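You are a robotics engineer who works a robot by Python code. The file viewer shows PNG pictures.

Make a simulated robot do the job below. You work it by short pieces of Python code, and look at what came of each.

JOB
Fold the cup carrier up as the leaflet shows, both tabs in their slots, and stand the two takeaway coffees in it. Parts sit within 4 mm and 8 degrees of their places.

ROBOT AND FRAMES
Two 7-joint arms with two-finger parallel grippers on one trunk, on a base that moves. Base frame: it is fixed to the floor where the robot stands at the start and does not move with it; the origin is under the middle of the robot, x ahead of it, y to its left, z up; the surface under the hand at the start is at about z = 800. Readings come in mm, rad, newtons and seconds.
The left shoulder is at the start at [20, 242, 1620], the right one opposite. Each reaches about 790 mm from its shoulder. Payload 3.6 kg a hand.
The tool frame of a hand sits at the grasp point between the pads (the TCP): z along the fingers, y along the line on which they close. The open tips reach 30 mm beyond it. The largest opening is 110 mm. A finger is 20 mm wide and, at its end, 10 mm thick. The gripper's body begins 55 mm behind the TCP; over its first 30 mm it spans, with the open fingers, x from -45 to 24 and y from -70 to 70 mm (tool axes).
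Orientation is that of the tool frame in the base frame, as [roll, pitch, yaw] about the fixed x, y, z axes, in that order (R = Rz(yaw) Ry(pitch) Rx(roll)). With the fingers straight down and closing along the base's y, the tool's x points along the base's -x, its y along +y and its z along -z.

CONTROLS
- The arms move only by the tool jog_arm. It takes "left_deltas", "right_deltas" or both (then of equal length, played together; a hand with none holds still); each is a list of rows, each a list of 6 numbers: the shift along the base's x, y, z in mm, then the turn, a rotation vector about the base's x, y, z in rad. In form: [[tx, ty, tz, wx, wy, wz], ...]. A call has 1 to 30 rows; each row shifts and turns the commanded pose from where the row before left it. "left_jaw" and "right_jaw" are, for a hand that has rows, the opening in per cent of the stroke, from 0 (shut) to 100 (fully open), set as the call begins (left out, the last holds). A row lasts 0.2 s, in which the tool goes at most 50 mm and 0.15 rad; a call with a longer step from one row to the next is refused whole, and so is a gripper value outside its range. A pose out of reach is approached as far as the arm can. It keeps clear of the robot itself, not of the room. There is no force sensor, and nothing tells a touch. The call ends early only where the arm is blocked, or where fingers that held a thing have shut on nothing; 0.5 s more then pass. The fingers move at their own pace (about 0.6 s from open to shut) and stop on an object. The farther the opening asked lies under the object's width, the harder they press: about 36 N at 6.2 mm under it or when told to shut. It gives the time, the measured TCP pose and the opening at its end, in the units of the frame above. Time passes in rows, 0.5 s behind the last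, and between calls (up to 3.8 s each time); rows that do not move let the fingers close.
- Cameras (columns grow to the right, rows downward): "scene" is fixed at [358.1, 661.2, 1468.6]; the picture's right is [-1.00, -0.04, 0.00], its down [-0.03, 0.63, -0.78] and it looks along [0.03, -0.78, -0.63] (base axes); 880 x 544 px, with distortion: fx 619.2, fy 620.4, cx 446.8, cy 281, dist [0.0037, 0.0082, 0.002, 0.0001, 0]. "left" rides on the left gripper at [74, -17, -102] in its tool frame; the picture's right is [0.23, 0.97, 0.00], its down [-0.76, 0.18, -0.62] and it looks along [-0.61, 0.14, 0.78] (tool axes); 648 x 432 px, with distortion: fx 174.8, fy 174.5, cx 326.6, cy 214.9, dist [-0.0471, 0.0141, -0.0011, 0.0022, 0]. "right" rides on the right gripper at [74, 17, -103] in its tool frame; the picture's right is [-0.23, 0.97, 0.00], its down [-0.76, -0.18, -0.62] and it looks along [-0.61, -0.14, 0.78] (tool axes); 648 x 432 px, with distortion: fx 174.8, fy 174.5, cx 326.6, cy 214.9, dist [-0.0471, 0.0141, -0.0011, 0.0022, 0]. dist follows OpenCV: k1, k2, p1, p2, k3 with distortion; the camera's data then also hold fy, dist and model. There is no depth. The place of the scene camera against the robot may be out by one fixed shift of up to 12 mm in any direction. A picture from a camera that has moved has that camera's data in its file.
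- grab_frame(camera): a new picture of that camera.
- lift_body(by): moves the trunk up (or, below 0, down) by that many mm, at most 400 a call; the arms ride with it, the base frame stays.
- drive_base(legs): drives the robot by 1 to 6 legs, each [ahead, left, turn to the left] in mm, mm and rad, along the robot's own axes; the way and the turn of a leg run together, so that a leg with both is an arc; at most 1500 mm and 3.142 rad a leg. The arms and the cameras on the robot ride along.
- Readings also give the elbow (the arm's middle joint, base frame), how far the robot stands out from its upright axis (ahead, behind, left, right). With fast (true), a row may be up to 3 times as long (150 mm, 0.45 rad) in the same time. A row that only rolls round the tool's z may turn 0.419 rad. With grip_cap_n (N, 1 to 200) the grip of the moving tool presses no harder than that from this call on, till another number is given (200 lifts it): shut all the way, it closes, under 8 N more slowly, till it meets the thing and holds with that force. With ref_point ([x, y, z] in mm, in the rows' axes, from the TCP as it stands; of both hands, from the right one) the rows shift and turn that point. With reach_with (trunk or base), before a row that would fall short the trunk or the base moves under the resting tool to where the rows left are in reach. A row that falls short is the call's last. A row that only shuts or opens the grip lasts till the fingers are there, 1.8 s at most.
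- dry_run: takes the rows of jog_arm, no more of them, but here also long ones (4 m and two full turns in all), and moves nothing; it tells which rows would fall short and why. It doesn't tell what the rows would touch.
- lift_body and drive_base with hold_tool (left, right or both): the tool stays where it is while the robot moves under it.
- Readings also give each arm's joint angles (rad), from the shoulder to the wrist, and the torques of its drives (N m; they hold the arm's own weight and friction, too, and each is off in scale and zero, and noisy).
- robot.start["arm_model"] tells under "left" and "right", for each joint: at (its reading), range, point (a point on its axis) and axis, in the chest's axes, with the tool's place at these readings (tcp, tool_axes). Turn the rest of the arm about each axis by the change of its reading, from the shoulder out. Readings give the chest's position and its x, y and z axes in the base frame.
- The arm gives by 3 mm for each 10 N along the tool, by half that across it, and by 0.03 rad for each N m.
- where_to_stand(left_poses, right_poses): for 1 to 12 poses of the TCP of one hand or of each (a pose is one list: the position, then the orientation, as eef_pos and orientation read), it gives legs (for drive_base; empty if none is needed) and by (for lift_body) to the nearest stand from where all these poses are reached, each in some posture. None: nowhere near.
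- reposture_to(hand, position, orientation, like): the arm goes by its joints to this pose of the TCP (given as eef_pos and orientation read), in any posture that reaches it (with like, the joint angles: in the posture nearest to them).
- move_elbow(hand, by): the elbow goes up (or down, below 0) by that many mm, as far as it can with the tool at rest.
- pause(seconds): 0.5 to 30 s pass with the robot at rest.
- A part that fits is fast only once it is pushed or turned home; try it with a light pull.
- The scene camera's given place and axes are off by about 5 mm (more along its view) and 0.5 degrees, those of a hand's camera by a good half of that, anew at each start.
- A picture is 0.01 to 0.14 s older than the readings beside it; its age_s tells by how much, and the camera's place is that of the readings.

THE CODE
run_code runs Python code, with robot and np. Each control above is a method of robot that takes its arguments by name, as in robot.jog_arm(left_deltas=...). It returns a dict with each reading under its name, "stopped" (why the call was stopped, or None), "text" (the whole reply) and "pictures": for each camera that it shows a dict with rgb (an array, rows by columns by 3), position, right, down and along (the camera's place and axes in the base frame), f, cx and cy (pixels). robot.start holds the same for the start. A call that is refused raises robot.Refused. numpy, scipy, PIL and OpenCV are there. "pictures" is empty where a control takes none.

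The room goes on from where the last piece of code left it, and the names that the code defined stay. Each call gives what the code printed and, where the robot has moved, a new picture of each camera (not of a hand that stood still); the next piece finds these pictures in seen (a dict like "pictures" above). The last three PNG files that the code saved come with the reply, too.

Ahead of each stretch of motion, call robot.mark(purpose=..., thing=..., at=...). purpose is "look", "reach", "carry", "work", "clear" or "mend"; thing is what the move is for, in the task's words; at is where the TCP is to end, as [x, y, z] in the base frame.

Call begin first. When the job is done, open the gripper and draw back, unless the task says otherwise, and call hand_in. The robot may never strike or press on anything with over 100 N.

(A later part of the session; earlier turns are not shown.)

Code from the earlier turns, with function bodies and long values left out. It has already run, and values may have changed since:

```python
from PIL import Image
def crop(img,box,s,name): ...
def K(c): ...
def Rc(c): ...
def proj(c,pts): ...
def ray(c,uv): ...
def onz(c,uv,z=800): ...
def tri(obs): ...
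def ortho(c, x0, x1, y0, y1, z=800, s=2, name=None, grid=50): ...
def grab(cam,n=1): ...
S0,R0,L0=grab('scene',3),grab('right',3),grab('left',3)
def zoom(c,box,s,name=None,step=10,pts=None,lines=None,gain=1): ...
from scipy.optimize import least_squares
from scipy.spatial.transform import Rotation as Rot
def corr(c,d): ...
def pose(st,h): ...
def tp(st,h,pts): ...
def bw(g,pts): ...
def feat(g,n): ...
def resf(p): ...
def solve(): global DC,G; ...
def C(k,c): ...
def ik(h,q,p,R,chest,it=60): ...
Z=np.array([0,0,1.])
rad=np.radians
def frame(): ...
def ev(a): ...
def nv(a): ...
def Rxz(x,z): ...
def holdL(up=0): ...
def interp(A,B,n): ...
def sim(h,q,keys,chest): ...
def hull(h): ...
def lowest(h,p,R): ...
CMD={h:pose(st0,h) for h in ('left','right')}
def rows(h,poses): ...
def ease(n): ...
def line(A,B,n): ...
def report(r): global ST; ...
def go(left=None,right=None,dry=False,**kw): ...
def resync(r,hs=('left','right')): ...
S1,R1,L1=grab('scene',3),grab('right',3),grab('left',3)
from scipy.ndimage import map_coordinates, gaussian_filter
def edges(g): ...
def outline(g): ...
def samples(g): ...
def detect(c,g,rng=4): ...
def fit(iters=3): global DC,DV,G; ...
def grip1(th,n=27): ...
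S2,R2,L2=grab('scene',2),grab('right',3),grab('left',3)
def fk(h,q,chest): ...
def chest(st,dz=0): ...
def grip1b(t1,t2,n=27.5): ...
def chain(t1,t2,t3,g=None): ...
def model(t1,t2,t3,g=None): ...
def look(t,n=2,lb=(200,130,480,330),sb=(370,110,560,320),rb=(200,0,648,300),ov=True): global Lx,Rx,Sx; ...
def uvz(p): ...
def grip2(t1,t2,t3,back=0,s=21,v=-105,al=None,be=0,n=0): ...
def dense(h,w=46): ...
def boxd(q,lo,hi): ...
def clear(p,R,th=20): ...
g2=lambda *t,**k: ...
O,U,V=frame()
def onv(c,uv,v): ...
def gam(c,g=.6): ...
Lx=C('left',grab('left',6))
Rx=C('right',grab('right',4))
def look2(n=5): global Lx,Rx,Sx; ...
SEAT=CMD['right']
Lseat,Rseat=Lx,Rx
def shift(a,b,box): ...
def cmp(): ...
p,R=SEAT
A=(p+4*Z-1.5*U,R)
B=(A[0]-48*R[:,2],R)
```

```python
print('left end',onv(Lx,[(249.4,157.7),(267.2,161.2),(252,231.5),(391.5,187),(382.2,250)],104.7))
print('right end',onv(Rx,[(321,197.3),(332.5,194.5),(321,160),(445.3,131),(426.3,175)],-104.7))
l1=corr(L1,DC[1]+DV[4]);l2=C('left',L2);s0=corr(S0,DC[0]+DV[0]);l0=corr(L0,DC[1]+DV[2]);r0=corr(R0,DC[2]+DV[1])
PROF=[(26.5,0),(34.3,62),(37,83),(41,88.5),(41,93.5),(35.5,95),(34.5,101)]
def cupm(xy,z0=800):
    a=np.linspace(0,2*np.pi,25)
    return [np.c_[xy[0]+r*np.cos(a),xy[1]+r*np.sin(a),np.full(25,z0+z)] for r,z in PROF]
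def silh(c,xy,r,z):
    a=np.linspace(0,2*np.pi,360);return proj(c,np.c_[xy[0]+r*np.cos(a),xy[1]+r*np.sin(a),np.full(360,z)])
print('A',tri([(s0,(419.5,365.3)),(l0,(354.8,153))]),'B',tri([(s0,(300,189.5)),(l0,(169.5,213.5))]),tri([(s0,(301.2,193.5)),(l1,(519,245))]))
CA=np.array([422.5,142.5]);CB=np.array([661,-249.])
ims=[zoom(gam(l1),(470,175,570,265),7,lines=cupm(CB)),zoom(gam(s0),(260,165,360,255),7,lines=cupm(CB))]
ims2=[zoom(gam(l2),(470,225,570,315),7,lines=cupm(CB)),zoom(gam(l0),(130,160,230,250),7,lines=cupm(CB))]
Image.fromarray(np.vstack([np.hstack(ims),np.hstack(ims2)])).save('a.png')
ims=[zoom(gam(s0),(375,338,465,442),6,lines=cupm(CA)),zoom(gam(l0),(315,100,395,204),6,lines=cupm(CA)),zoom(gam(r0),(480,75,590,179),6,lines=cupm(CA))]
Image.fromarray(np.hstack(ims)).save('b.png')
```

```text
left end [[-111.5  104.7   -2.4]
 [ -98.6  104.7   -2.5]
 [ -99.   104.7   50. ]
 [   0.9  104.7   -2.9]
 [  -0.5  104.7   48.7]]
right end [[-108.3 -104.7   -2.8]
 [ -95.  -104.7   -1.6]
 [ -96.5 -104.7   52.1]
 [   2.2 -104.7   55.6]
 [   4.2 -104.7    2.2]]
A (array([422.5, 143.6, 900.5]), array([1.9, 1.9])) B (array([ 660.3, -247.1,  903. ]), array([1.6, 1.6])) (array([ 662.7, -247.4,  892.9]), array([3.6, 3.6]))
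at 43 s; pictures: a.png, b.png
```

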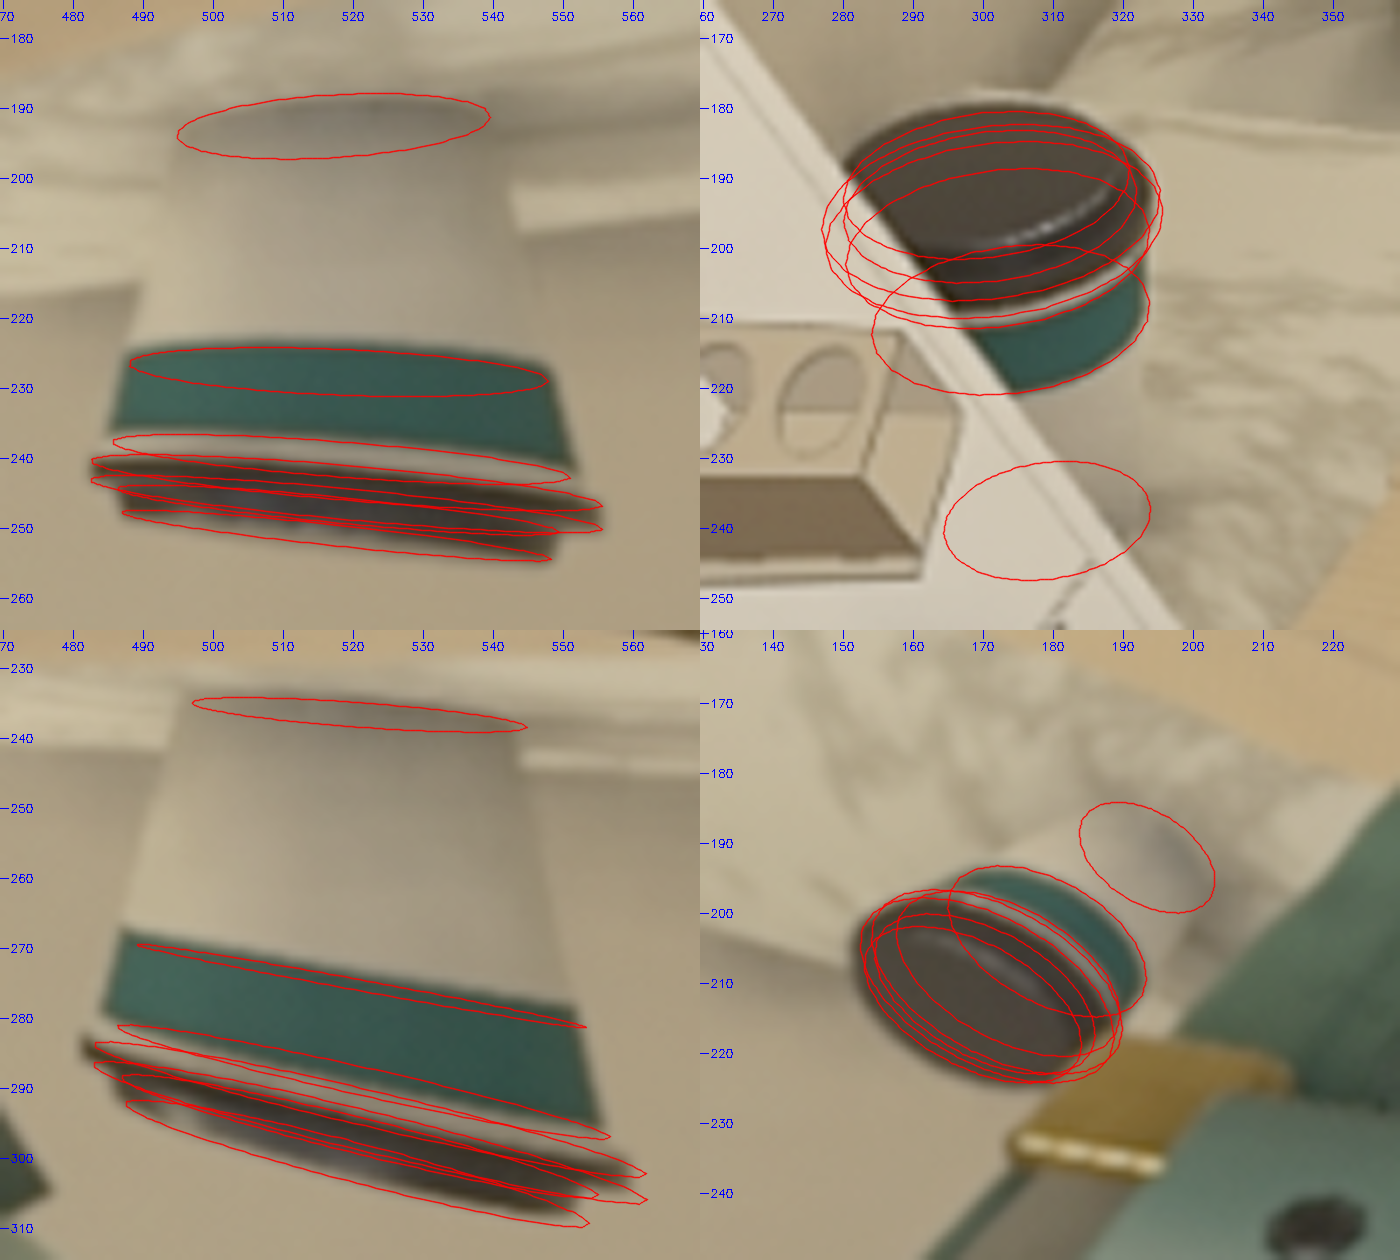

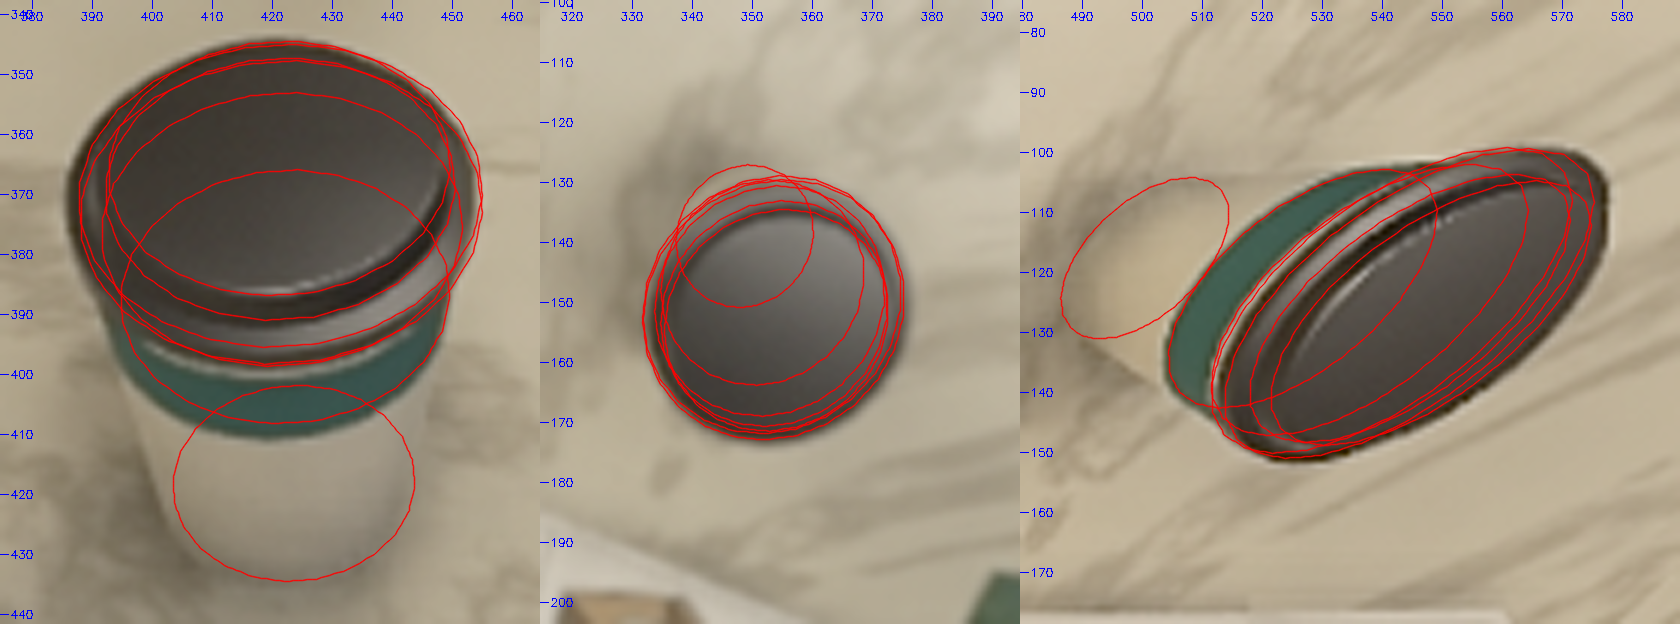

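```python
CA=np.array([424,144.5]);CB=np.array([661.5,-250.])
HR=(O-47.8*U-49.7*V)[:2];HL=(O-49.5*U+49.7*V)[:2];print(HR,HL)
def ori(yaw,pitch,camup=True):
    h=np.array([np.cos(rad(yaw)),np.sin(rad(yaw)),0]);c,s_=np.cos(rad(pitch)),np.sin(rad(pitch))
    return Rxz((h*s_+Z*c)*(1 if camup else -1),h*c-Z*s_)
def cupgrip(xy,R,dz=0,back=0): return np.r_[xy,890.7+dz]-(12+back)*R[:,2],R
for yaw,pitch in [(30,40),(35,45),(40,40),(20,35)]:
    Rg=ori(yaw,pitch);Rp=ori(yaw+15,pitch)
    keys=[('pre',cupgrip(CB,Rg,0,75)),('grip',cupgrip(CB,Rg)),('lift',cupgrip(CB-[30,0],Rg,60)),('over',cupgrip(HR,Rp,72)),('in',cupgrip(HR,Rp,2.5)),('out',cupgrip(HR,Rp,40,70))]
    print(yaw,pitch);sim('right',ST['right_joint angles'],keys,chest(ST));go(right=[k for n,k in keys],dry=True)
```

```text
[ 323.757 -218.715] [ 346.992 -122.054]
30 40
pre            [ 0.56  0.56 -0.47  1.26 -2.32  0.87 -0.71] 0.0 elb [ 192. -395. 1096.] wr [ 478. -356. 1069.] a6 [-0.32 -0.94 -0.11] low 951
grip           [ 0.76  0.32 -0.48  0.73 -2.15  0.73 -1.03] 0.0 elb [ 252. -328. 1109.] wr [ 528. -327. 1021.] a6 [-0.52 -0.81 -0.25] low 903
lift           [ 0.64  0.5  -0.51  1.22 -2.39  0.88 -0.65] 0.0 elb [ 213. -378. 1100.] wr [ 498. -327. 1081.] a6 [-0.28 -0.96 -0.08] low 963
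over           [-0.4   0.97 -0.21  2.29 -2.51  0.7  -0.35] 0.0 elb [ -17. -494. 1144.] wr [ 214. -328. 1093.] a6 [ 0.17 -0.98  0.09] low 975
in             [-0.33  0.88 -0.37  2.07 -2.43  0.54 -0.48] 0.0 elb [ -15. -476. 1119.] wr [ 214. -328. 1023.] a6 [ 0.09 -1.    0.02] low 905
out            [-0.79  1.12  0.07  2.36 -2.34  0.47 -0.33] 0.0 elb [ -43. -524. 1210.] wr [ 176. -366. 1106.] a6 [ 0.18 -0.98  0.11] low 988
every row is in reach
35 45
pre            [ 0.67  0.57 -0.54  1.16 -2.27  0.99 -0.84] 0.0 elb [ 215. -397. 1114.] wr [ 501. -362. 1087.] a6 [-0.33 -0.94 -0.1 ] low 963
grip           [ 0.85  0.31 -0.53  0.61 -2.14  0.85 -1.16] 0.0 elb [ 271. -323. 1129.] wr [ 545. -332. 1034.] a6 [-0.55 -0.81 -0.21] low 910
lift           [ 0.72  0.51 -0.58  1.14 -2.33  0.99 -0.77] 0.0 elb [ 230. -380. 1116.] wr [ 515. -332. 1094.] a6 [-0.29 -0.96 -0.07] low 970
over           [-0.27  1.06 -0.31  2.29 -2.45  0.79 -0.38] 0.0 elb [  12. -509. 1159.] wr [ 232. -328. 1106.] a6 [ 0.24 -0.96  0.12] low 982
in             [-0.23  0.94 -0.44  2.08 -2.41  0.66 -0.52] 0.0 elb [   8. -487. 1128.] wr [ 232. -328. 1036.] a6 [ 0.15 -0.99  0.05] low 912
out            [-0.69  1.27  0.02  2.36 -2.3   0.54 -0.32] 0.0 elb [  -3. -540. 1233.] wr [ 200. -366. 1123.] a6 [ 0.28 -0.95  0.16] low 999
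every row is in reach
40 40
pre            [ 0.66  0.56 -0.5   1.07 -2.05  0.96 -1.13] 0.0 elb [ 213. -396. 1112.] wr [ 499. -386. 1069.] a6 [-0.44 -0.86 -0.28] low 951
grip           [ 0.89  0.28 -0.47  0.45 -1.92  0.88 -1.52] 0.0 elb [ 280. -316. 1137.] wr [ 543. -349. 1021.] a6 [-0.69 -0.64 -0.34] low 903
lift           [ 0.71  0.51 -0.55  1.09 -2.13  0.95 -1.01] 0.0 elb [ 227. -381. 1114.] wr [ 513. -349. 1081.] a6 [-0.36 -0.9  -0.24] low 963
over           [-0.32  1.05 -0.26  2.22 -2.17  0.69 -0.67] 0.0 elb [   5. -508. 1159.] wr [ 235. -345. 1093.] a6 [ 0.13 -0.99 -0.09] low 975
in             [-0.25  0.94 -0.4   2.01 -2.07  0.59 -0.88] 0.0 elb [   4. -486. 1127.] wr [ 235. -345. 1023.] a6 [-0.02 -0.98 -0.19] low 905
out            [-0.73  1.26  0.04  2.26 -1.82  0.43 -0.81] 0.0 elb [  -8. -539. 1234.] wr [ 204. -389. 1106.] a6 [ 0.04 -0.99 -0.16] low 988
every row is in reach
20 35
pre            [ 0.41  0.45 -0.32  1.38 -2.62  0.78 -0.45] 0.0 elb [ 162. -370. 1063.] wr [ 448. -328. 1050.] a6 [-0.32 -0.95 -0.02] low 938
grip           [ 0.64  0.28 -0.37  0.88 -2.39  0.57 -0.71] 0.0 elb [ 227. -319. 1084.] wr [ 506. -307. 1007.] a6 [-0.47 -0.87 -0.18] low 895
lift           [ 0.52  0.41 -0.37  1.31 -2.67  0.8  -0.41] 0.0 elb [ 191. -356. 1072.] wr [ 476. -307. 1067.] a6 [-0.3  -0.95  0.  ] low 955
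over           [-0.52  0.76 -0.12  2.32 -2.71  0.67 -0.26] 0.0 elb [ -62. -455. 1113.] wr [ 188. -314. 1079.] a6 [ 0.04 -0.99  0.11] low 967
in             [-0.45  0.74 -0.28  2.09 -2.66  0.44 -0.26] 0.0 elb [ -52. -447. 1101.] wr [ 188. -314. 1009.] a6 [ 0.04 -0.99  0.1 ] low 898
out            [-0.84  0.9   0.06  2.39 -2.64  0.43 -0.15] 0.0 elb [ -95. -487. 1178.] wr [ 141. -346. 1087.] a6 [ 0.1  -0.98  0.18] low 975
every row is in reach
at 43 s; pictures: scene
```

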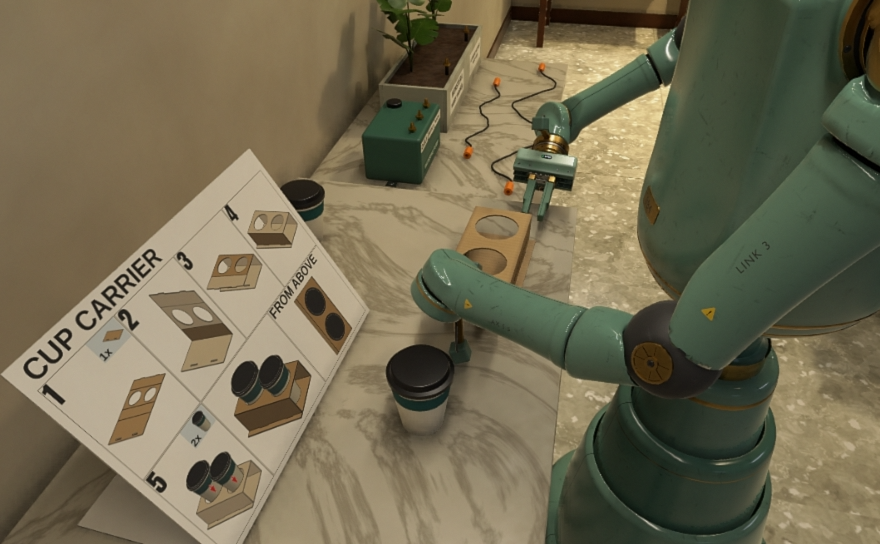

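```python
from math import comb
def bez(A,B,ctrl,n,r0=0,r1=1):
    Pn=[A[0]]+[np.array(c,float) for c in ctrl]+[B[0]];m=len(Pn)-1
    tt=np.linspace(0,1,400);cur=sum(comb(m,i)*((1-tt)**(m-i)*tt**i)[:,None]*Pn[i] for i in range(m+1))
    sl=np.r_[0,np.cumsum(np.linalg.norm(np.diff(cur,axis=0),axis=1))];sl/=sl[-1]
    w=Rot.from_matrix(B[1]@A[1].T).as_rotvec()
    return [(np.array([np.interp(t,sl,cur[:,k]) for k in range(3)]),Rot.from_rotvec(w*np.clip((t-r0)/(r1-r0),0,1)).as_matrix()@A[1]) for t in ease(n)]
Rg=ori(30,38);Rp=ori(45,38)
preB=cupgrip(CB,Rg,0,60)
path=bez(CMD['right'],preB,[(245,-325,965),(480,-320,975)],14)
BODY,FING=dense('right',110)
def cbox(p,R): return round(boxd(uvz(p+np.vstack([BODY,FING])@R.T),[-112,-105,-3],[6,105,56]))
print([(cbox(*k),clear(*k)['pump'],clear(*k)['table']) for k in path])
d=go(right=path+[cupgrip(CB,Rg),cupgrip(CB-[30,0],Rg,60),cupgrip(HR,Rp,72),cupgrip(HR,Rp,2.5)],dry=True)
if 'every row' in d['text']:
    robot.mark(purpose='reach',thing='far takeaway coffee',at=cupgrip(CB,Rg)[0].round().tolist())
    r=go(right=path,right_jaw=100)
    Rx=C('right',grab('right',3));RB1=Rx
    zoom(gam(Rx),(230,100,430,260),6,'a.png',lines=cupm(CB))
```

```text
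[(16, 191, 41), (29, 187, 61), (36, 172, 86), (49, 150, 107), (61, 128, 119), (68, 109, 126), (73, 96, 130), (82, 86, 131), (103, 86, 130), (129, 91, 127), (147, 97, 122), (164, 108, 116), (174, 114, 112), (179, 118, 109)]
every row is in reach
t 46.2 stopped None chest [17.8, 0.3, 1321.4] base [-0.6, -3.3, 0.001]
left [361.1 -65.8 831. ] err [ 0.4 -0.9  4.7] [-0.018 -0.005  0.001] w 27.0 q [ 0.43  0.05 -0.79  1.17  1.48 -1.34 -1.  ] tq [7.77, -0.38, 0.35, 1.48, -1.17, -0.59, -0.07]
right [ 611.3 -278.7  934.2] err [-1.1 -0.3 -0.8] [ 0.001  0.005 -0.003] w 110.1 q [ 0.57  0.54 -0.49  1.19 -2.24  0.78 -0.75] tq [17.01, 6.46, 3.58, 5.25, 0.18, -0.51, 0.02]
at 46 s; pictures: scene, right, a.png
```

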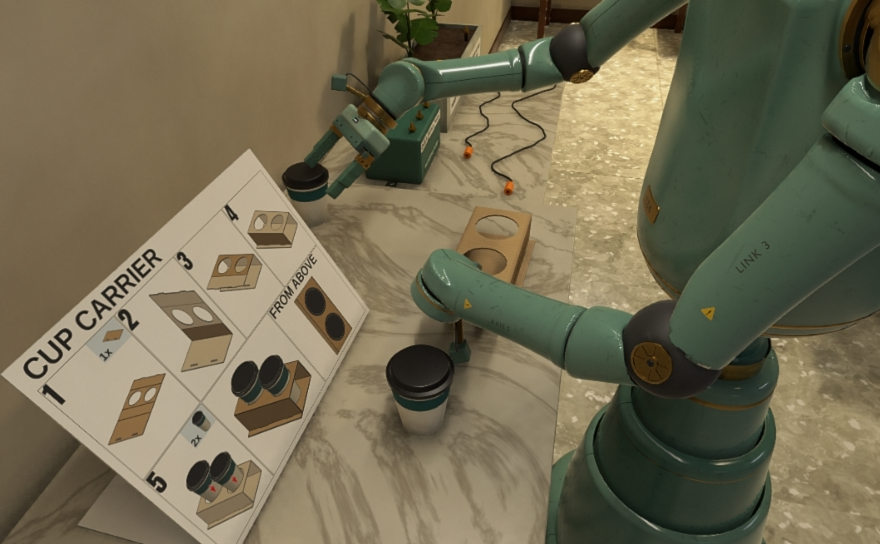

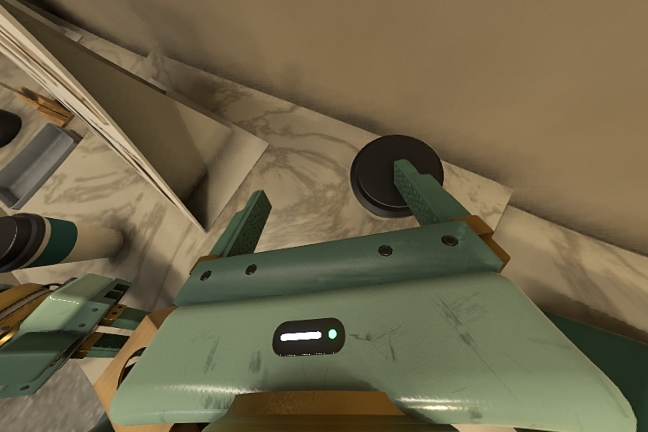

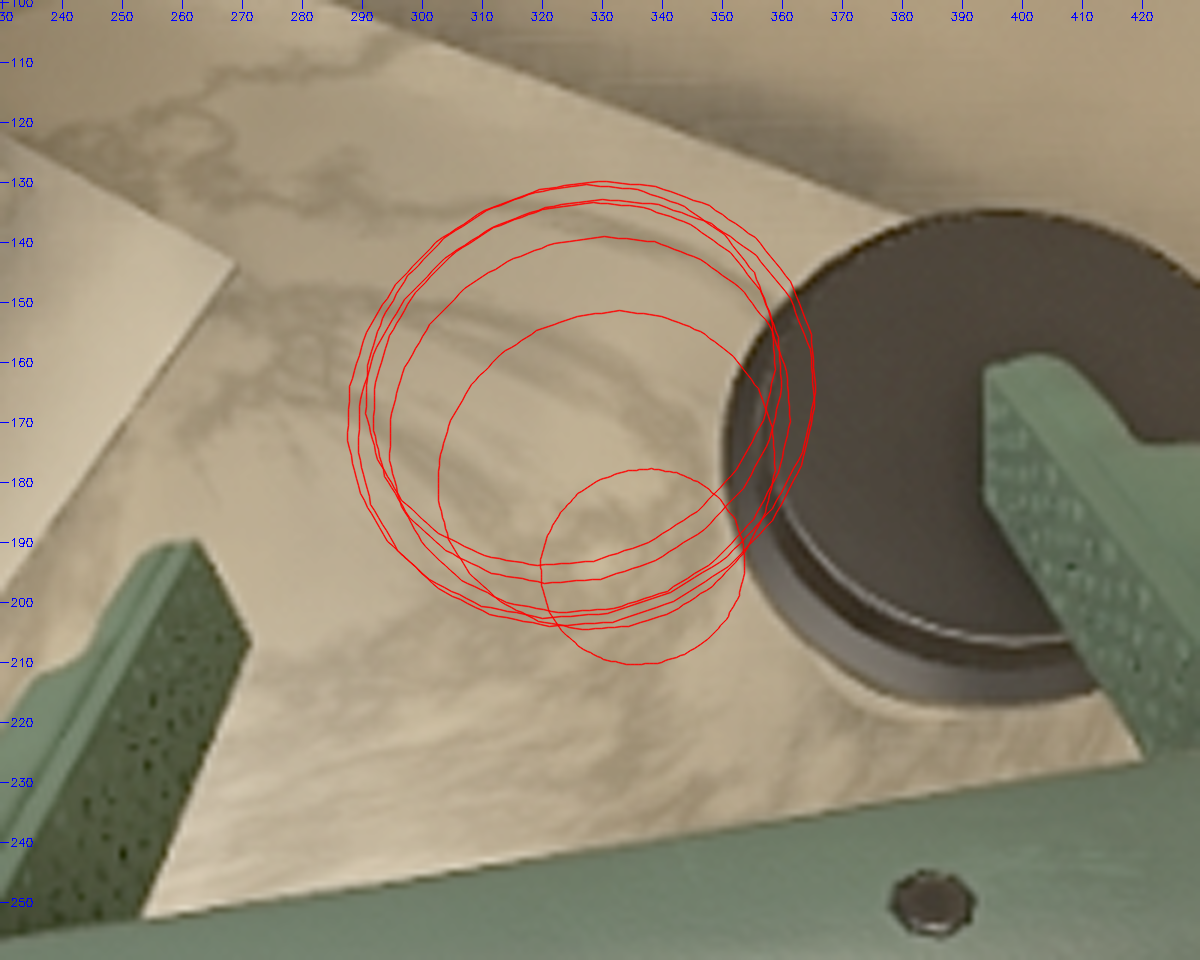

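```python
Sx=C('scene',grab('scene',3));Lx=C('left',grab('left',3))
def fitlid(c,xy0,z0=800,rng=6,free_z=False,skip=None):
    xy=np.r_[np.array(xy0,float),z0];lum=c['rgb'].astype(float)[...,0]
    ang=np.linspace(0,2*np.pi,72,endpoint=False);n=np.c_[np.cos(ang),np.sin(ang)]
    def sup(x):
        P_=np.vstack([silh(c,x[:2],r,x[2]+z) for r,z in [(41,88.7),(40.6,93),(34.5,100.5)]]);j=(P_@n.T).argmax(0);return P_[j]
    for it in range(3):
        P_=sup(xy);ss=np.arange(-rng,rng+.01,.1);ob=[];ok=[]
        for p,m in zip(P_,n):
            q=p+ss[:,None]*m;pr=map_coordinates(lum,[q[:,1],q[:,0]],order=1)
            from scipy.ndimage import gaussian_filter1d as gf
            g_=gf(pr,8,order=1);j=g_.argmax();ob.append(q[j]);ok.append(g_[j]>1.5 and 3<j<len(ss)-4 and pr[max(0,j-20)]<70)
        ob=np.array(ob);ok=np.array(ok)
        f=lambda x:np.r_[((sup(x)-ob)*n).sum(1)[ok],(x[2]-z0)*(0.01 if free_z else 30)]
        so=least_squares(f,xy,loss='soft_l1',f_scale=.4,diff_step=1e-4);xy=so.x;rng=3
    return xy.round(1),int(ok.sum()),float(np.median(abs(so.fun)).round(2))
g_=onz(Rx,[(397,175)],895)[0];print(g_)
fB=fitlid(Rx,g_[:2]);print(fB,fitlid(Rx,g_[:2],free_z=True))
CB2=fB[0][:2]
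ims=[zoom(gam(Rx),(335,120,455,230),6,lines=cupm(CB2)),zoom(gam(Sx),(255,135,375,245),6,lines=cupm(CB2))]
Image.fromarray(np.hstack(ims)).save('a.png')
zoom(gam(Lx),(400,190,620,330),6,'b.png',lines=cupm(CB2))
print('cup A shift px',shift(S0,Sx,(382,342,440,415)))
zoom(gam(Sx),(360,190,580,445),4,'c.png',lines=cupm(CA))
```

```text
[ 669.796 -320.79   895.   ]
(array([ 673.6, -317.5,  800. ]), 47, 0.82) (array([ 668.9, -318.2,  806.3]), 58, 0.18)
cup A shift px [ 0.08 -0.06  0.96]
at 46 s; pictures: a.png, b.png, c.png
```

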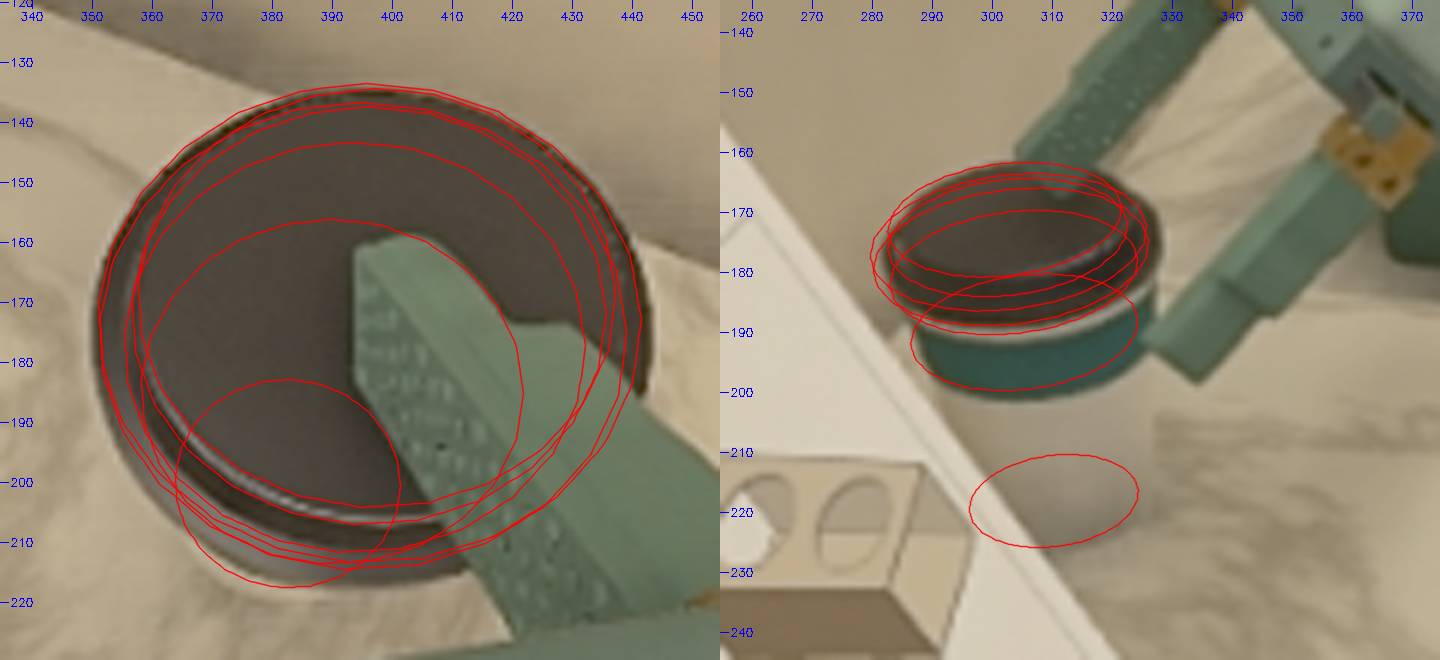

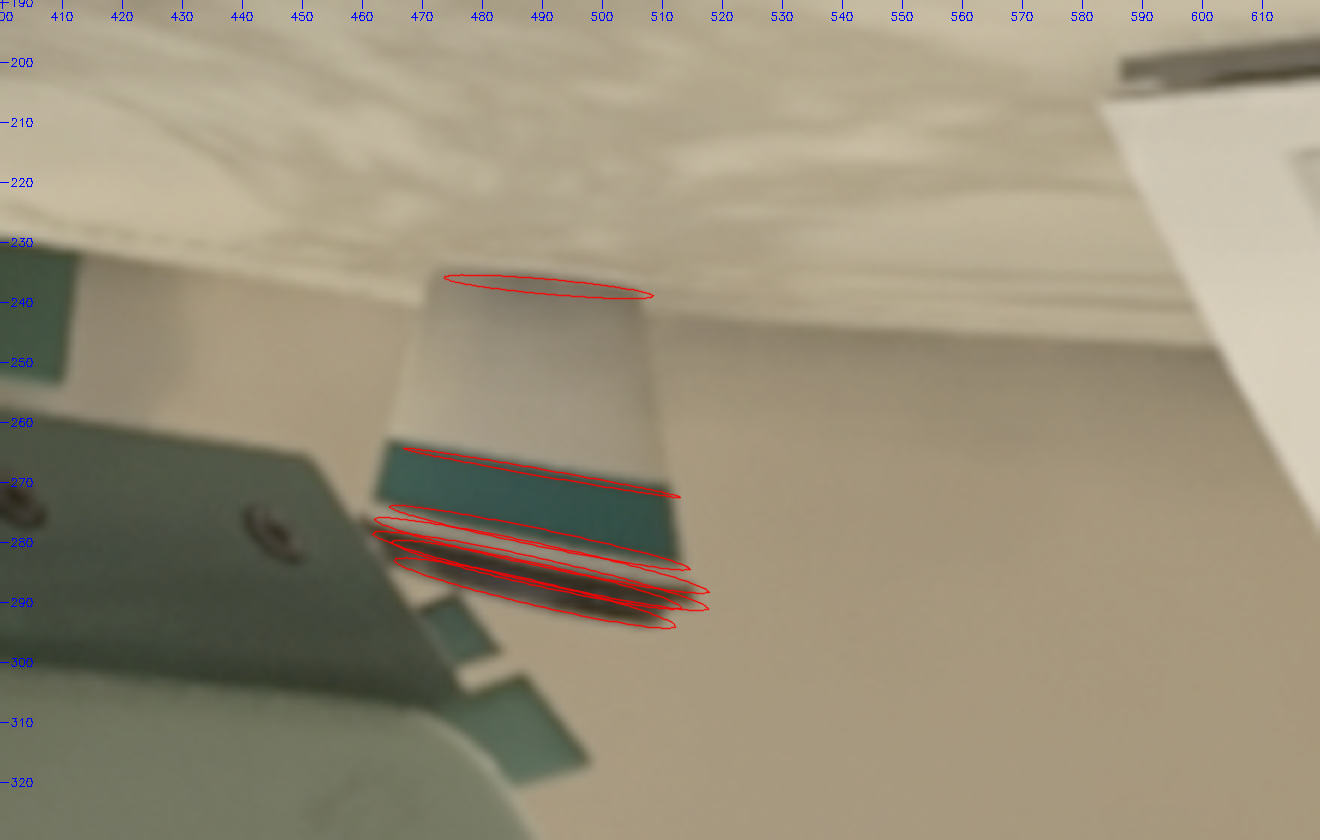

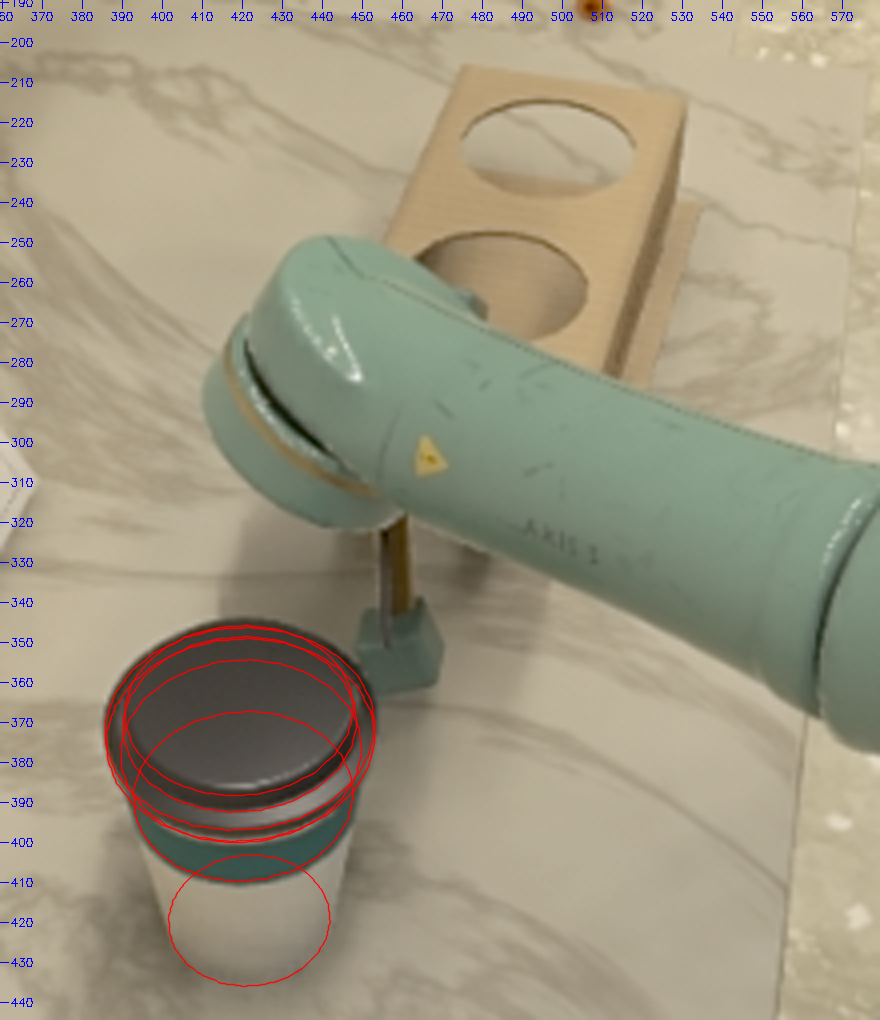

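```python
CB=np.array([669.8,-318.]);Rg=ori(17,37);Rp=ori(40,37)
gB=cupgrip(CB,Rg)
pre=cupgrip(CB,Rg,22,45)[0]
path=bez(CMD['right'],gB,[pre+[0,0,4],pre,cupgrip(CB,Rg,15,25)[0]],9,0,.6)
def ccup(p,R,xy):
    q=p+np.vstack([BODY,FING])@R.T;rr=np.linalg.norm(q[:,:2]-xy,axis=1);z=q[:,2]-800
    pr=np.array([(26.5,0),(30.5,30),(34.5,62),(37.5,83),(42,88.5),(42,93.5),(35,101.5),(25,101.5),(15,101.5),(5,101.5)])
    return round(np.hypot(rr[:,None]-pr[:,0],z[:,None]-pr[:,1]).min())
cc=[ccup(*k,CB) for k in path];print(cc,[clear(*k)['pump'] for k in path])
sim('right',ST['right_joint angles'],[('g',gB)],chest(ST))
d=go(right=path+[cupgrip(CB-[30,0],Rg,60),cupgrip(HR,Rp,72),cupgrip(HR,Rp,2.5)],dry=True)
if 'every row' in d['text'] and min(cc)>=8:
    robot.mark(purpose='reach',thing='far takeaway coffee',at=gB[0].round().tolist())
    r=go(right=path)
    Rx=C('right',grab('right',3));Lx=C('left',grab('left',3))
    print(fitlid(Rx,CB,free_z=True))
    zoom(gam(Rx),(230,100,430,260),6,'a.png',lines=cupm(CB))
    zoom(gam(Lx),(430,215,560,330),8,'b.png')
```

```text
[9, 12, 15, 21, 21, 14, 13, 14, 14] [115, 111, 104, 96, 89, 86, 82, 80, 79]
g              [ 0.73  0.37 -0.41  0.72 -2.17  0.57 -0.86] 0.0 elb [ 243. -343. 1107.] wr [ 516. -365. 1012.] a6 [-0.59 -0.77 -0.22] low 898
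every row is in reach
t 48.3 stopped None chest [17.9, 0.3, 1320.9] base [-0.6, -3.3, 0.001]
left [361.1 -65.8 831. ] err [ 0.4 -0.9  4.7] [-0.018 -0.005  0.001] w 27.0 q [ 0.43  0.05 -0.79  1.17  1.48 -1.35 -1.  ] tq [7.44, -0.12, 0.45, 1.49, -1.2, -0.62, -0.03]
right [ 659.6 -321.1  897.1] err [-1.  -0.3 -0.8] [0.003 0.004 0.001] w 110.1 q [ 0.71  0.38 -0.4   0.75 -2.2   0.58 -0.83] tq [19.03, 4.38, 2.24, 5.46, 0.15, -0.62, 0.02]
(array([ 673. , -333.8,  802.1]), 4, 0.03)
at 48 s; pictures: scene, right, a.png, b.png
```

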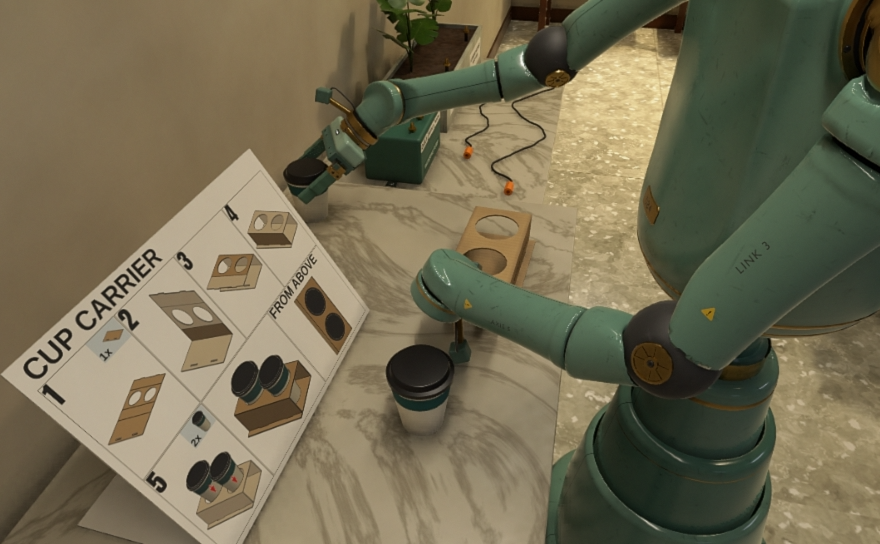

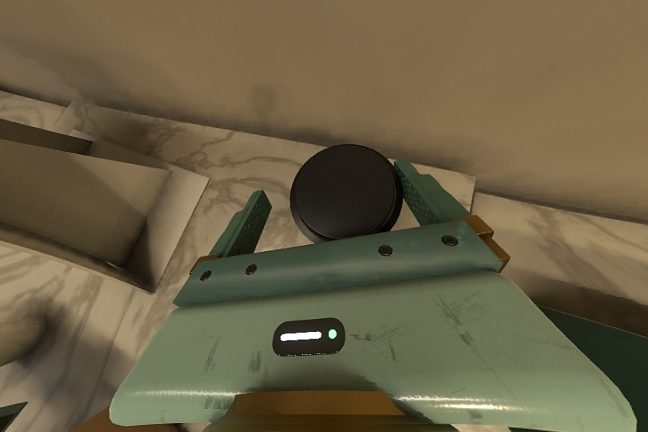

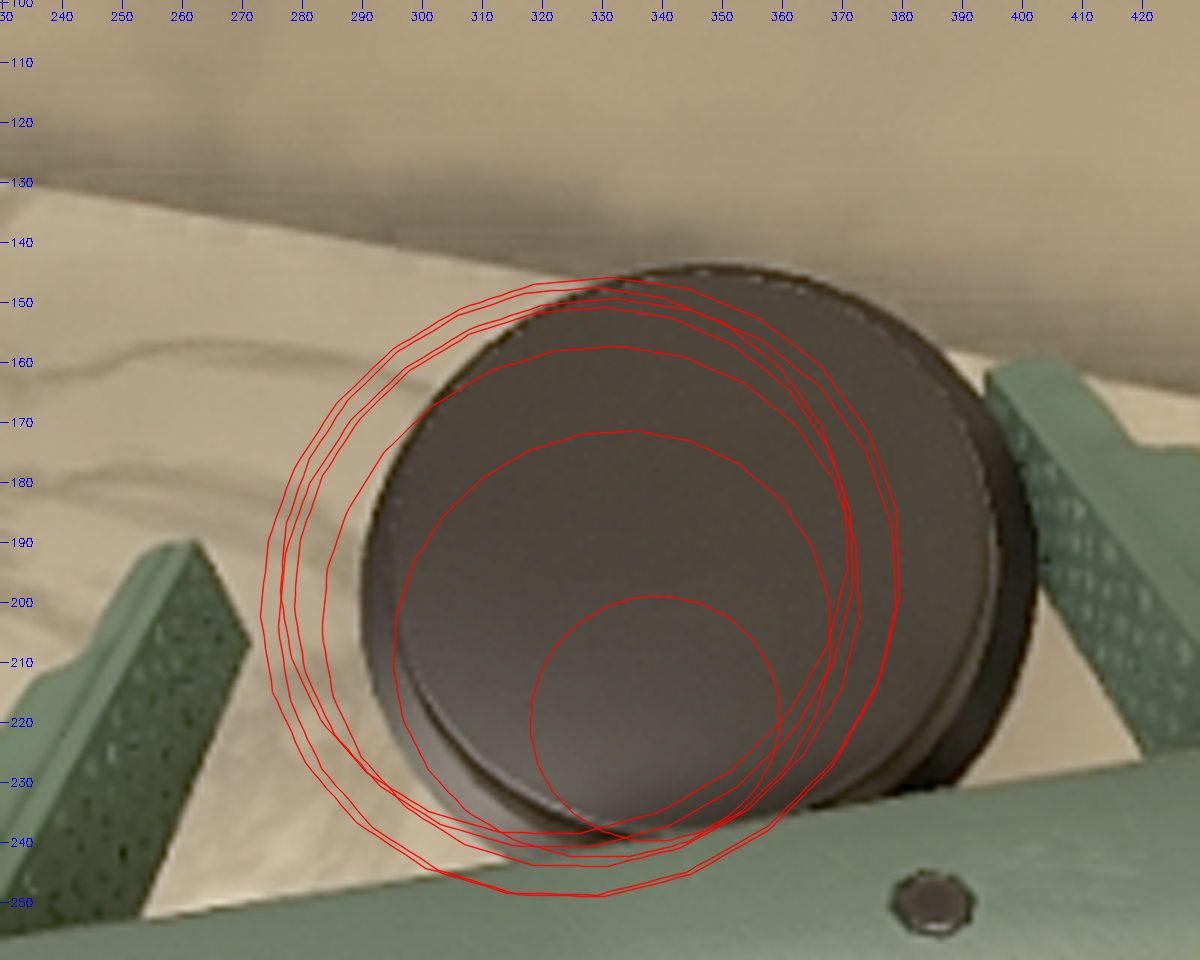

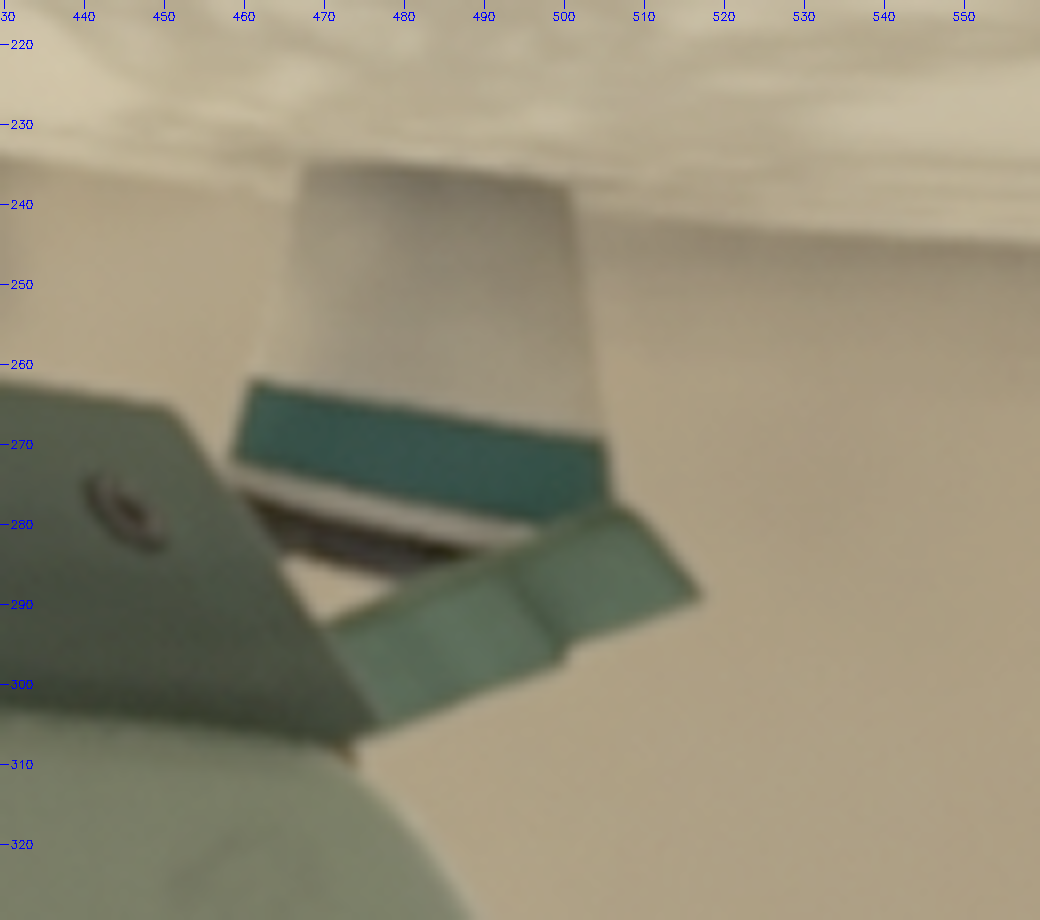

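```python
PROF=[(27,0),(35,62),(37.8,83),(42.2,88.5),(42,93.5),(36.5,95),(35.5,101)]
def fitlid(c,xy0,z0=800,rng=6,free_z=False):
    from scipy.ndimage import gaussian_filter1d as gf
    xy=np.r_[np.array(xy0,float),z0];lum=c['rgb'].astype(float)[...,0]
    ang=np.linspace(0,2*np.pi,72,endpoint=False);n=np.c_[np.cos(ang),np.sin(ang)]
    def sup(x):
        P_=np.vstack([silh(c,x[:2],r,x[2]+z) for r,z in [(42.2,88.7),(41.9,93),(35.5,100.5)]]);j=(P_@n.T).argmax(0);return P_[j]
    for it in range(4):
        P_=sup(xy);ss=np.arange(-rng,rng+.01,.1);ob=[];ok=[]
        for p,m in zip(P_,n):
            q=p+ss[:,None]*m;pr=map_coordinates(lum,[q[:,1],q[:,0]],order=1)
            g_=gf(pr,8,order=1);j=g_.argmax();ob.append(q[j]);ok.append(g_[j]>1.5 and 3<j<len(ss)-4 and pr[max(0,j-20)]<70)
        ob=np.array(ob);ok=np.array(ok)
        f=lambda x:np.r_[((sup(x)-ob)*n).sum(1)[ok],(x[2]-z0)*(0.01 if free_z else 30)]
        so=least_squares(f,xy,loss='soft_l1',f_scale=.4,diff_step=1e-4);xy=so.x;rng=max(4,rng/2)
    return xy.round(1),int(ok.sum()),float(np.median(abs(so.fun)).round(2))
f1=fitlid(Rx,(673,-333));print(f1,fitlid(Rx,(673,-333),free_z=True))
p,R=pose(ST,'right');rel=(np.r_[f1[0][:2],891]-p)@R;print('rim in tool',rel)
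if f1[1]>30 and abs(rel[1])<20:
    T=(CMD['right'][0]+R[:,1]*rel[1],CMD['right'][1])
    robot.mark(purpose='reach',thing='far takeaway coffee',at=T[0].round().tolist())
    r=go(right=line(CMD['right'],T,3))
    Rx=C('right',grab('right',2));f2=fitlid(Rx,f1[0][:2],rng=12)
    p,R=pose(ST,'right');rel=(np.r_[f2[0][:2],891]-p)@R;print(f2,'rim in tool',rel)
    if f2[1]>30 and abs(rel[1])<3:
        r=go(right=[CMD['right']],right_jaw=0,grip_cap_n=14)
        Rx=C('right',grab('right',2));f3=fitlid(Rx,f2[0][:2]);print(f3)
        zoom(gam(Rx),(230,100,430,260),6,'a.png',lines=cupm(f3[0][:2]))
```

```text
(array([ 671.6, -332.5,  800. ]), 42, 0.1) (array([ 671.8, -332.5,  799.8]), 43, 0.1)
rim in tool [ 0.1   14.439 10.133]
t 49.2 stopped None chest [18.0, 0.3, 1320.9] base [-0.6, -3.3, 0.001]
left [361.1 -65.8 831. ] err [ 0.4 -0.9  4.7] [-0.018 -0.005  0.001] w 27.0 q [ 0.43  0.05 -0.79  1.17  1.48 -1.35 -1.  ] tq [7.49, 0.0, 0.4, 1.61, -1.21, -0.59, -0.05]
right [ 664.1 -334.   898.8] err [-0.8  0.6  0.9] [0.004 0.002 0.002] w 110.1 q [ 0.75  0.38 -0.39  0.68 -2.12  0.59 -0.93] tq [19.41, 5.3, 2.08, 5.14, 0.21, -0.43, -0.01]
(array([ 670.1, -333.7,  800. ]), 54, 0.11) rim in tool [-2.711  1.517  9.342]
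t 51.2 stopped None chest [17.9, 0.4, 1320.9] base [-0.6, -3.3, 0.001]
left [361.  -65.8 831. ] err [ 0.3 -0.9  4.7] [-0.018 -0.005  0.001] w 27.0 q [ 0.43  0.05 -0.79  1.17  1.48 -1.35 -1.  ] tq [7.37, -0.18, 0.37, 1.62, -1.21, -0.64, -0.04]
right [ 664.6 -333.9  898.5] err [-0.3  0.7  0.6] [0.001 0.003 0.   ] w 83.2 q [ 0.75  0.37 -0.39  0.67 -2.11  0.58 -0.94] tq [18.87, 5.3, 2.1, 5.09, 0.22, -0.46, 0.04]
(array([ 672.1, -333.3,  800. ]), 43, 0.2)
at 51 s; pictures: scene, right, a.png
```

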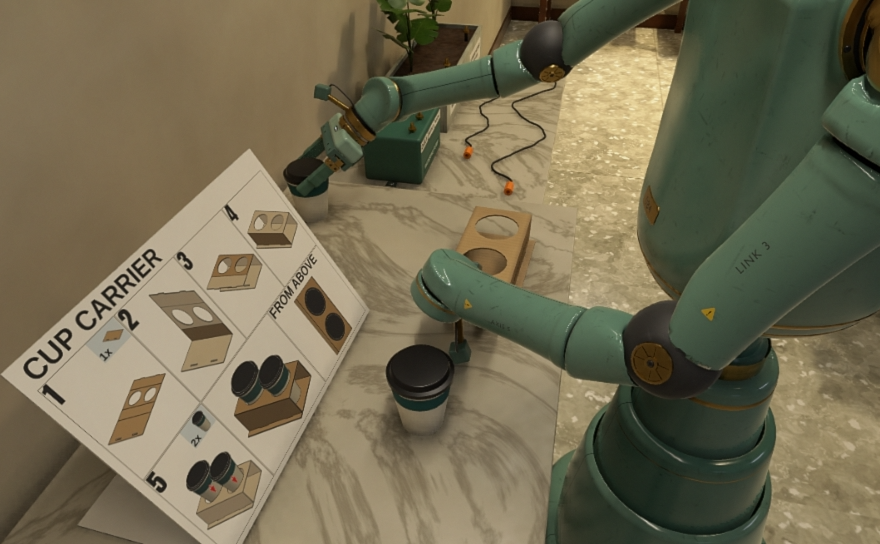

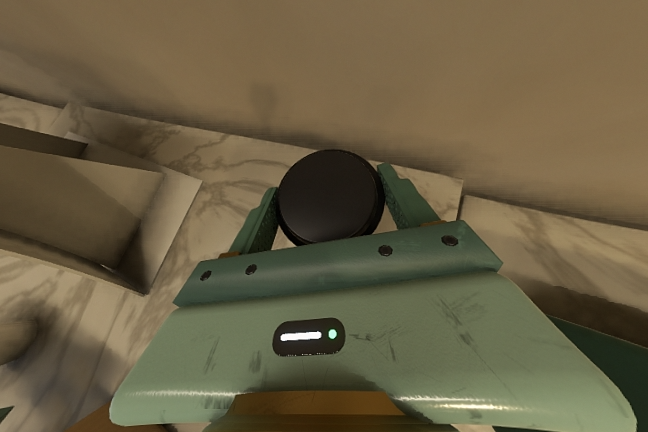

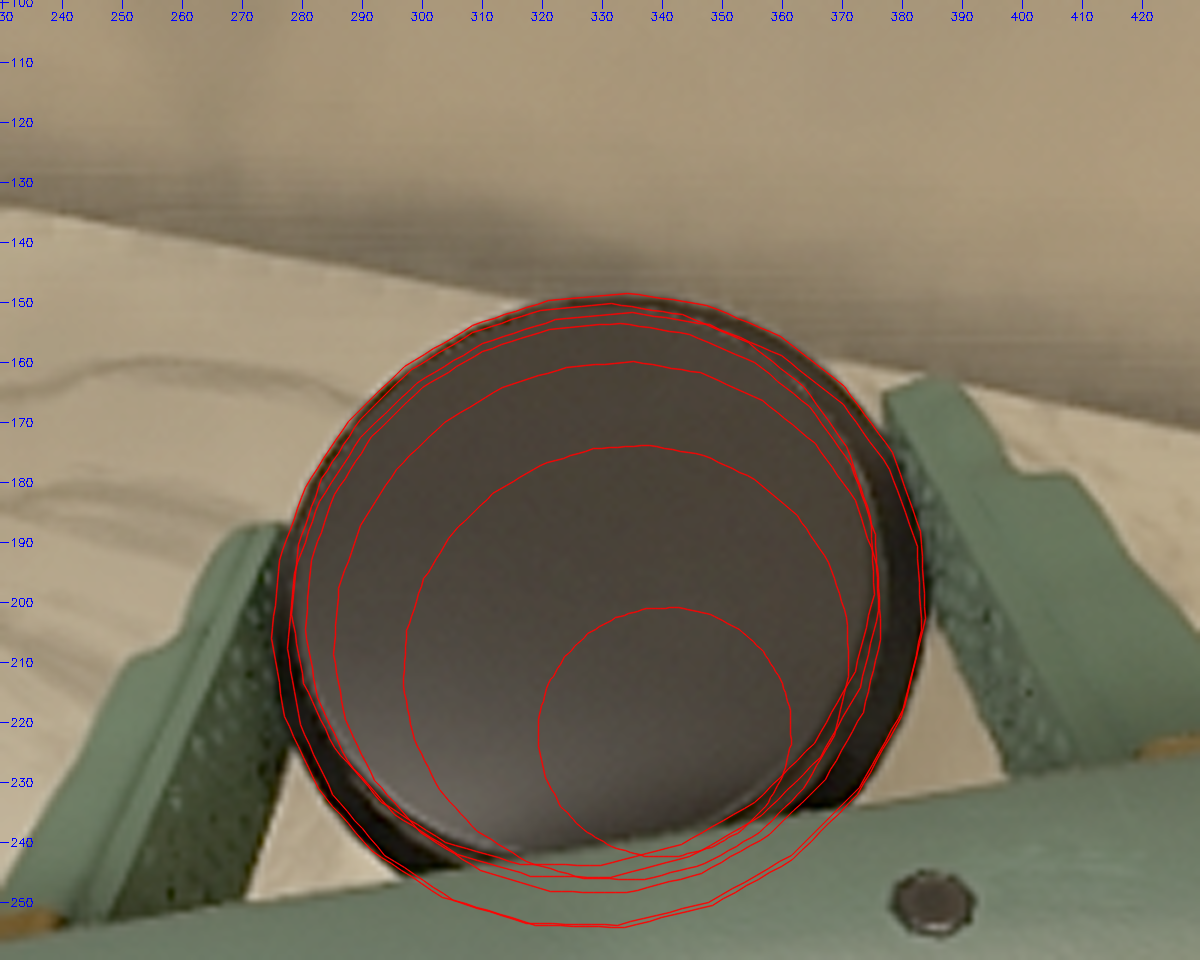

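```python
p,R=pose(ST,'right');relB=(np.r_[f3[0][:2],891]-p)@R;relB[1]=0.4;print(relB)
Sx=C('scene',grab('scene',2));print(HR,onz(Sx,[(496.5,227)],855.5))
def cupat(xy,R,dz,rel): return np.r_[xy,891+dz]-R@rel,R
over=cupat(HR,Rp,70,relB)
path=bez(CMD['right'],over,[CMD['right'][0]+[-8,0,105],over[0]+[50,-15,35]],20)
print([(int(uvz(k[0]+k[1]@relB)[0,0]),int((k[0]+k[1]@relB)[2]-91)) for k in path])
d=go(right=path+[cupat(HR,Rp,2,relB)],dry=True)
if 'every row' in d['text']:
    robot.mark(purpose='carry',thing='far takeaway coffee into the right hole of the carrier',at=cupat(HR,Rp,2,relB)[0].round().tolist())
    r=go(right=path)
    Sx,Lx,Rx=[C(k,grab(k,3)) for k in ('scene','left','right')]
    p,R=pose(ST,'right');cp=p+R@relB;print(cp,fitlid(Rx,cp[:2],cp[2]-91,free_z=True))
    a=np.linspace(0,2*np.pi,37);hole=lambda xy:[np.c_[xy[0]+37*np.cos(a),xy[1]+37*np.sin(a),np.full(37,855.5)]]
    im=[zoom(gam(Sx),(450,130,560,290),6,lines=l_) for l_ in (None,cupm(cp[:2],cp[2]-91)+hole(HR)+hole(HL))]
    Image.fromarray(np.hstack(im)).save('a.png')
    zoom(gam(Rx),(220,80,440,260),6,'b.png',lines=hole(HR)+hole(HL))
```

```text
[-1.544  0.4   10.383]
[ 323.757 -218.715] [[ 323.663 -220.781  855.5  ]]
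[(317, 805), (313, 816), (305, 829), (290, 844), (269, 857), (247, 866), (223, 874), (199, 879), (175, 884), (151, 887), (126, 889), (102, 890), (77, 890), (52, 890), (28, 888), (3, 885), (-16, 881), (-32, 877), (-42, 873), (-47, 870)]
every row is in reach
t 55.5 stopped None chest [19.3, 0.2, 1321.3] base [-0.6, -3.3, 0.001]
left [360.9 -65.9 831. ] err [ 0.2 -1.   4.7] [-0.019 -0.003 -0.003] w 27.0 q [ 0.43  0.05 -0.79  1.16  1.48 -1.34 -1.  ] tq [7.58, -0.33, 0.55, 1.57, -1.24, -0.52, -0.05]
right [ 316.3 -223.5  968.9] err [-1.6 -0.4  0.4] [ 0.001  0.002 -0.004] w 83.2 q [-0.47  0.86 -0.17  2.31 -2.62  0.67 -0.28] tq [3.89, 7.2, 3.34, 6.26, 0.04, -1.21, -0.01]
[ 322.2   -219.091  961.41 ] (array([ 324.2, -218.9,  872.8]), 37, 0.1)
at 56 s; pictures: scene, right, a.png, b.png
```

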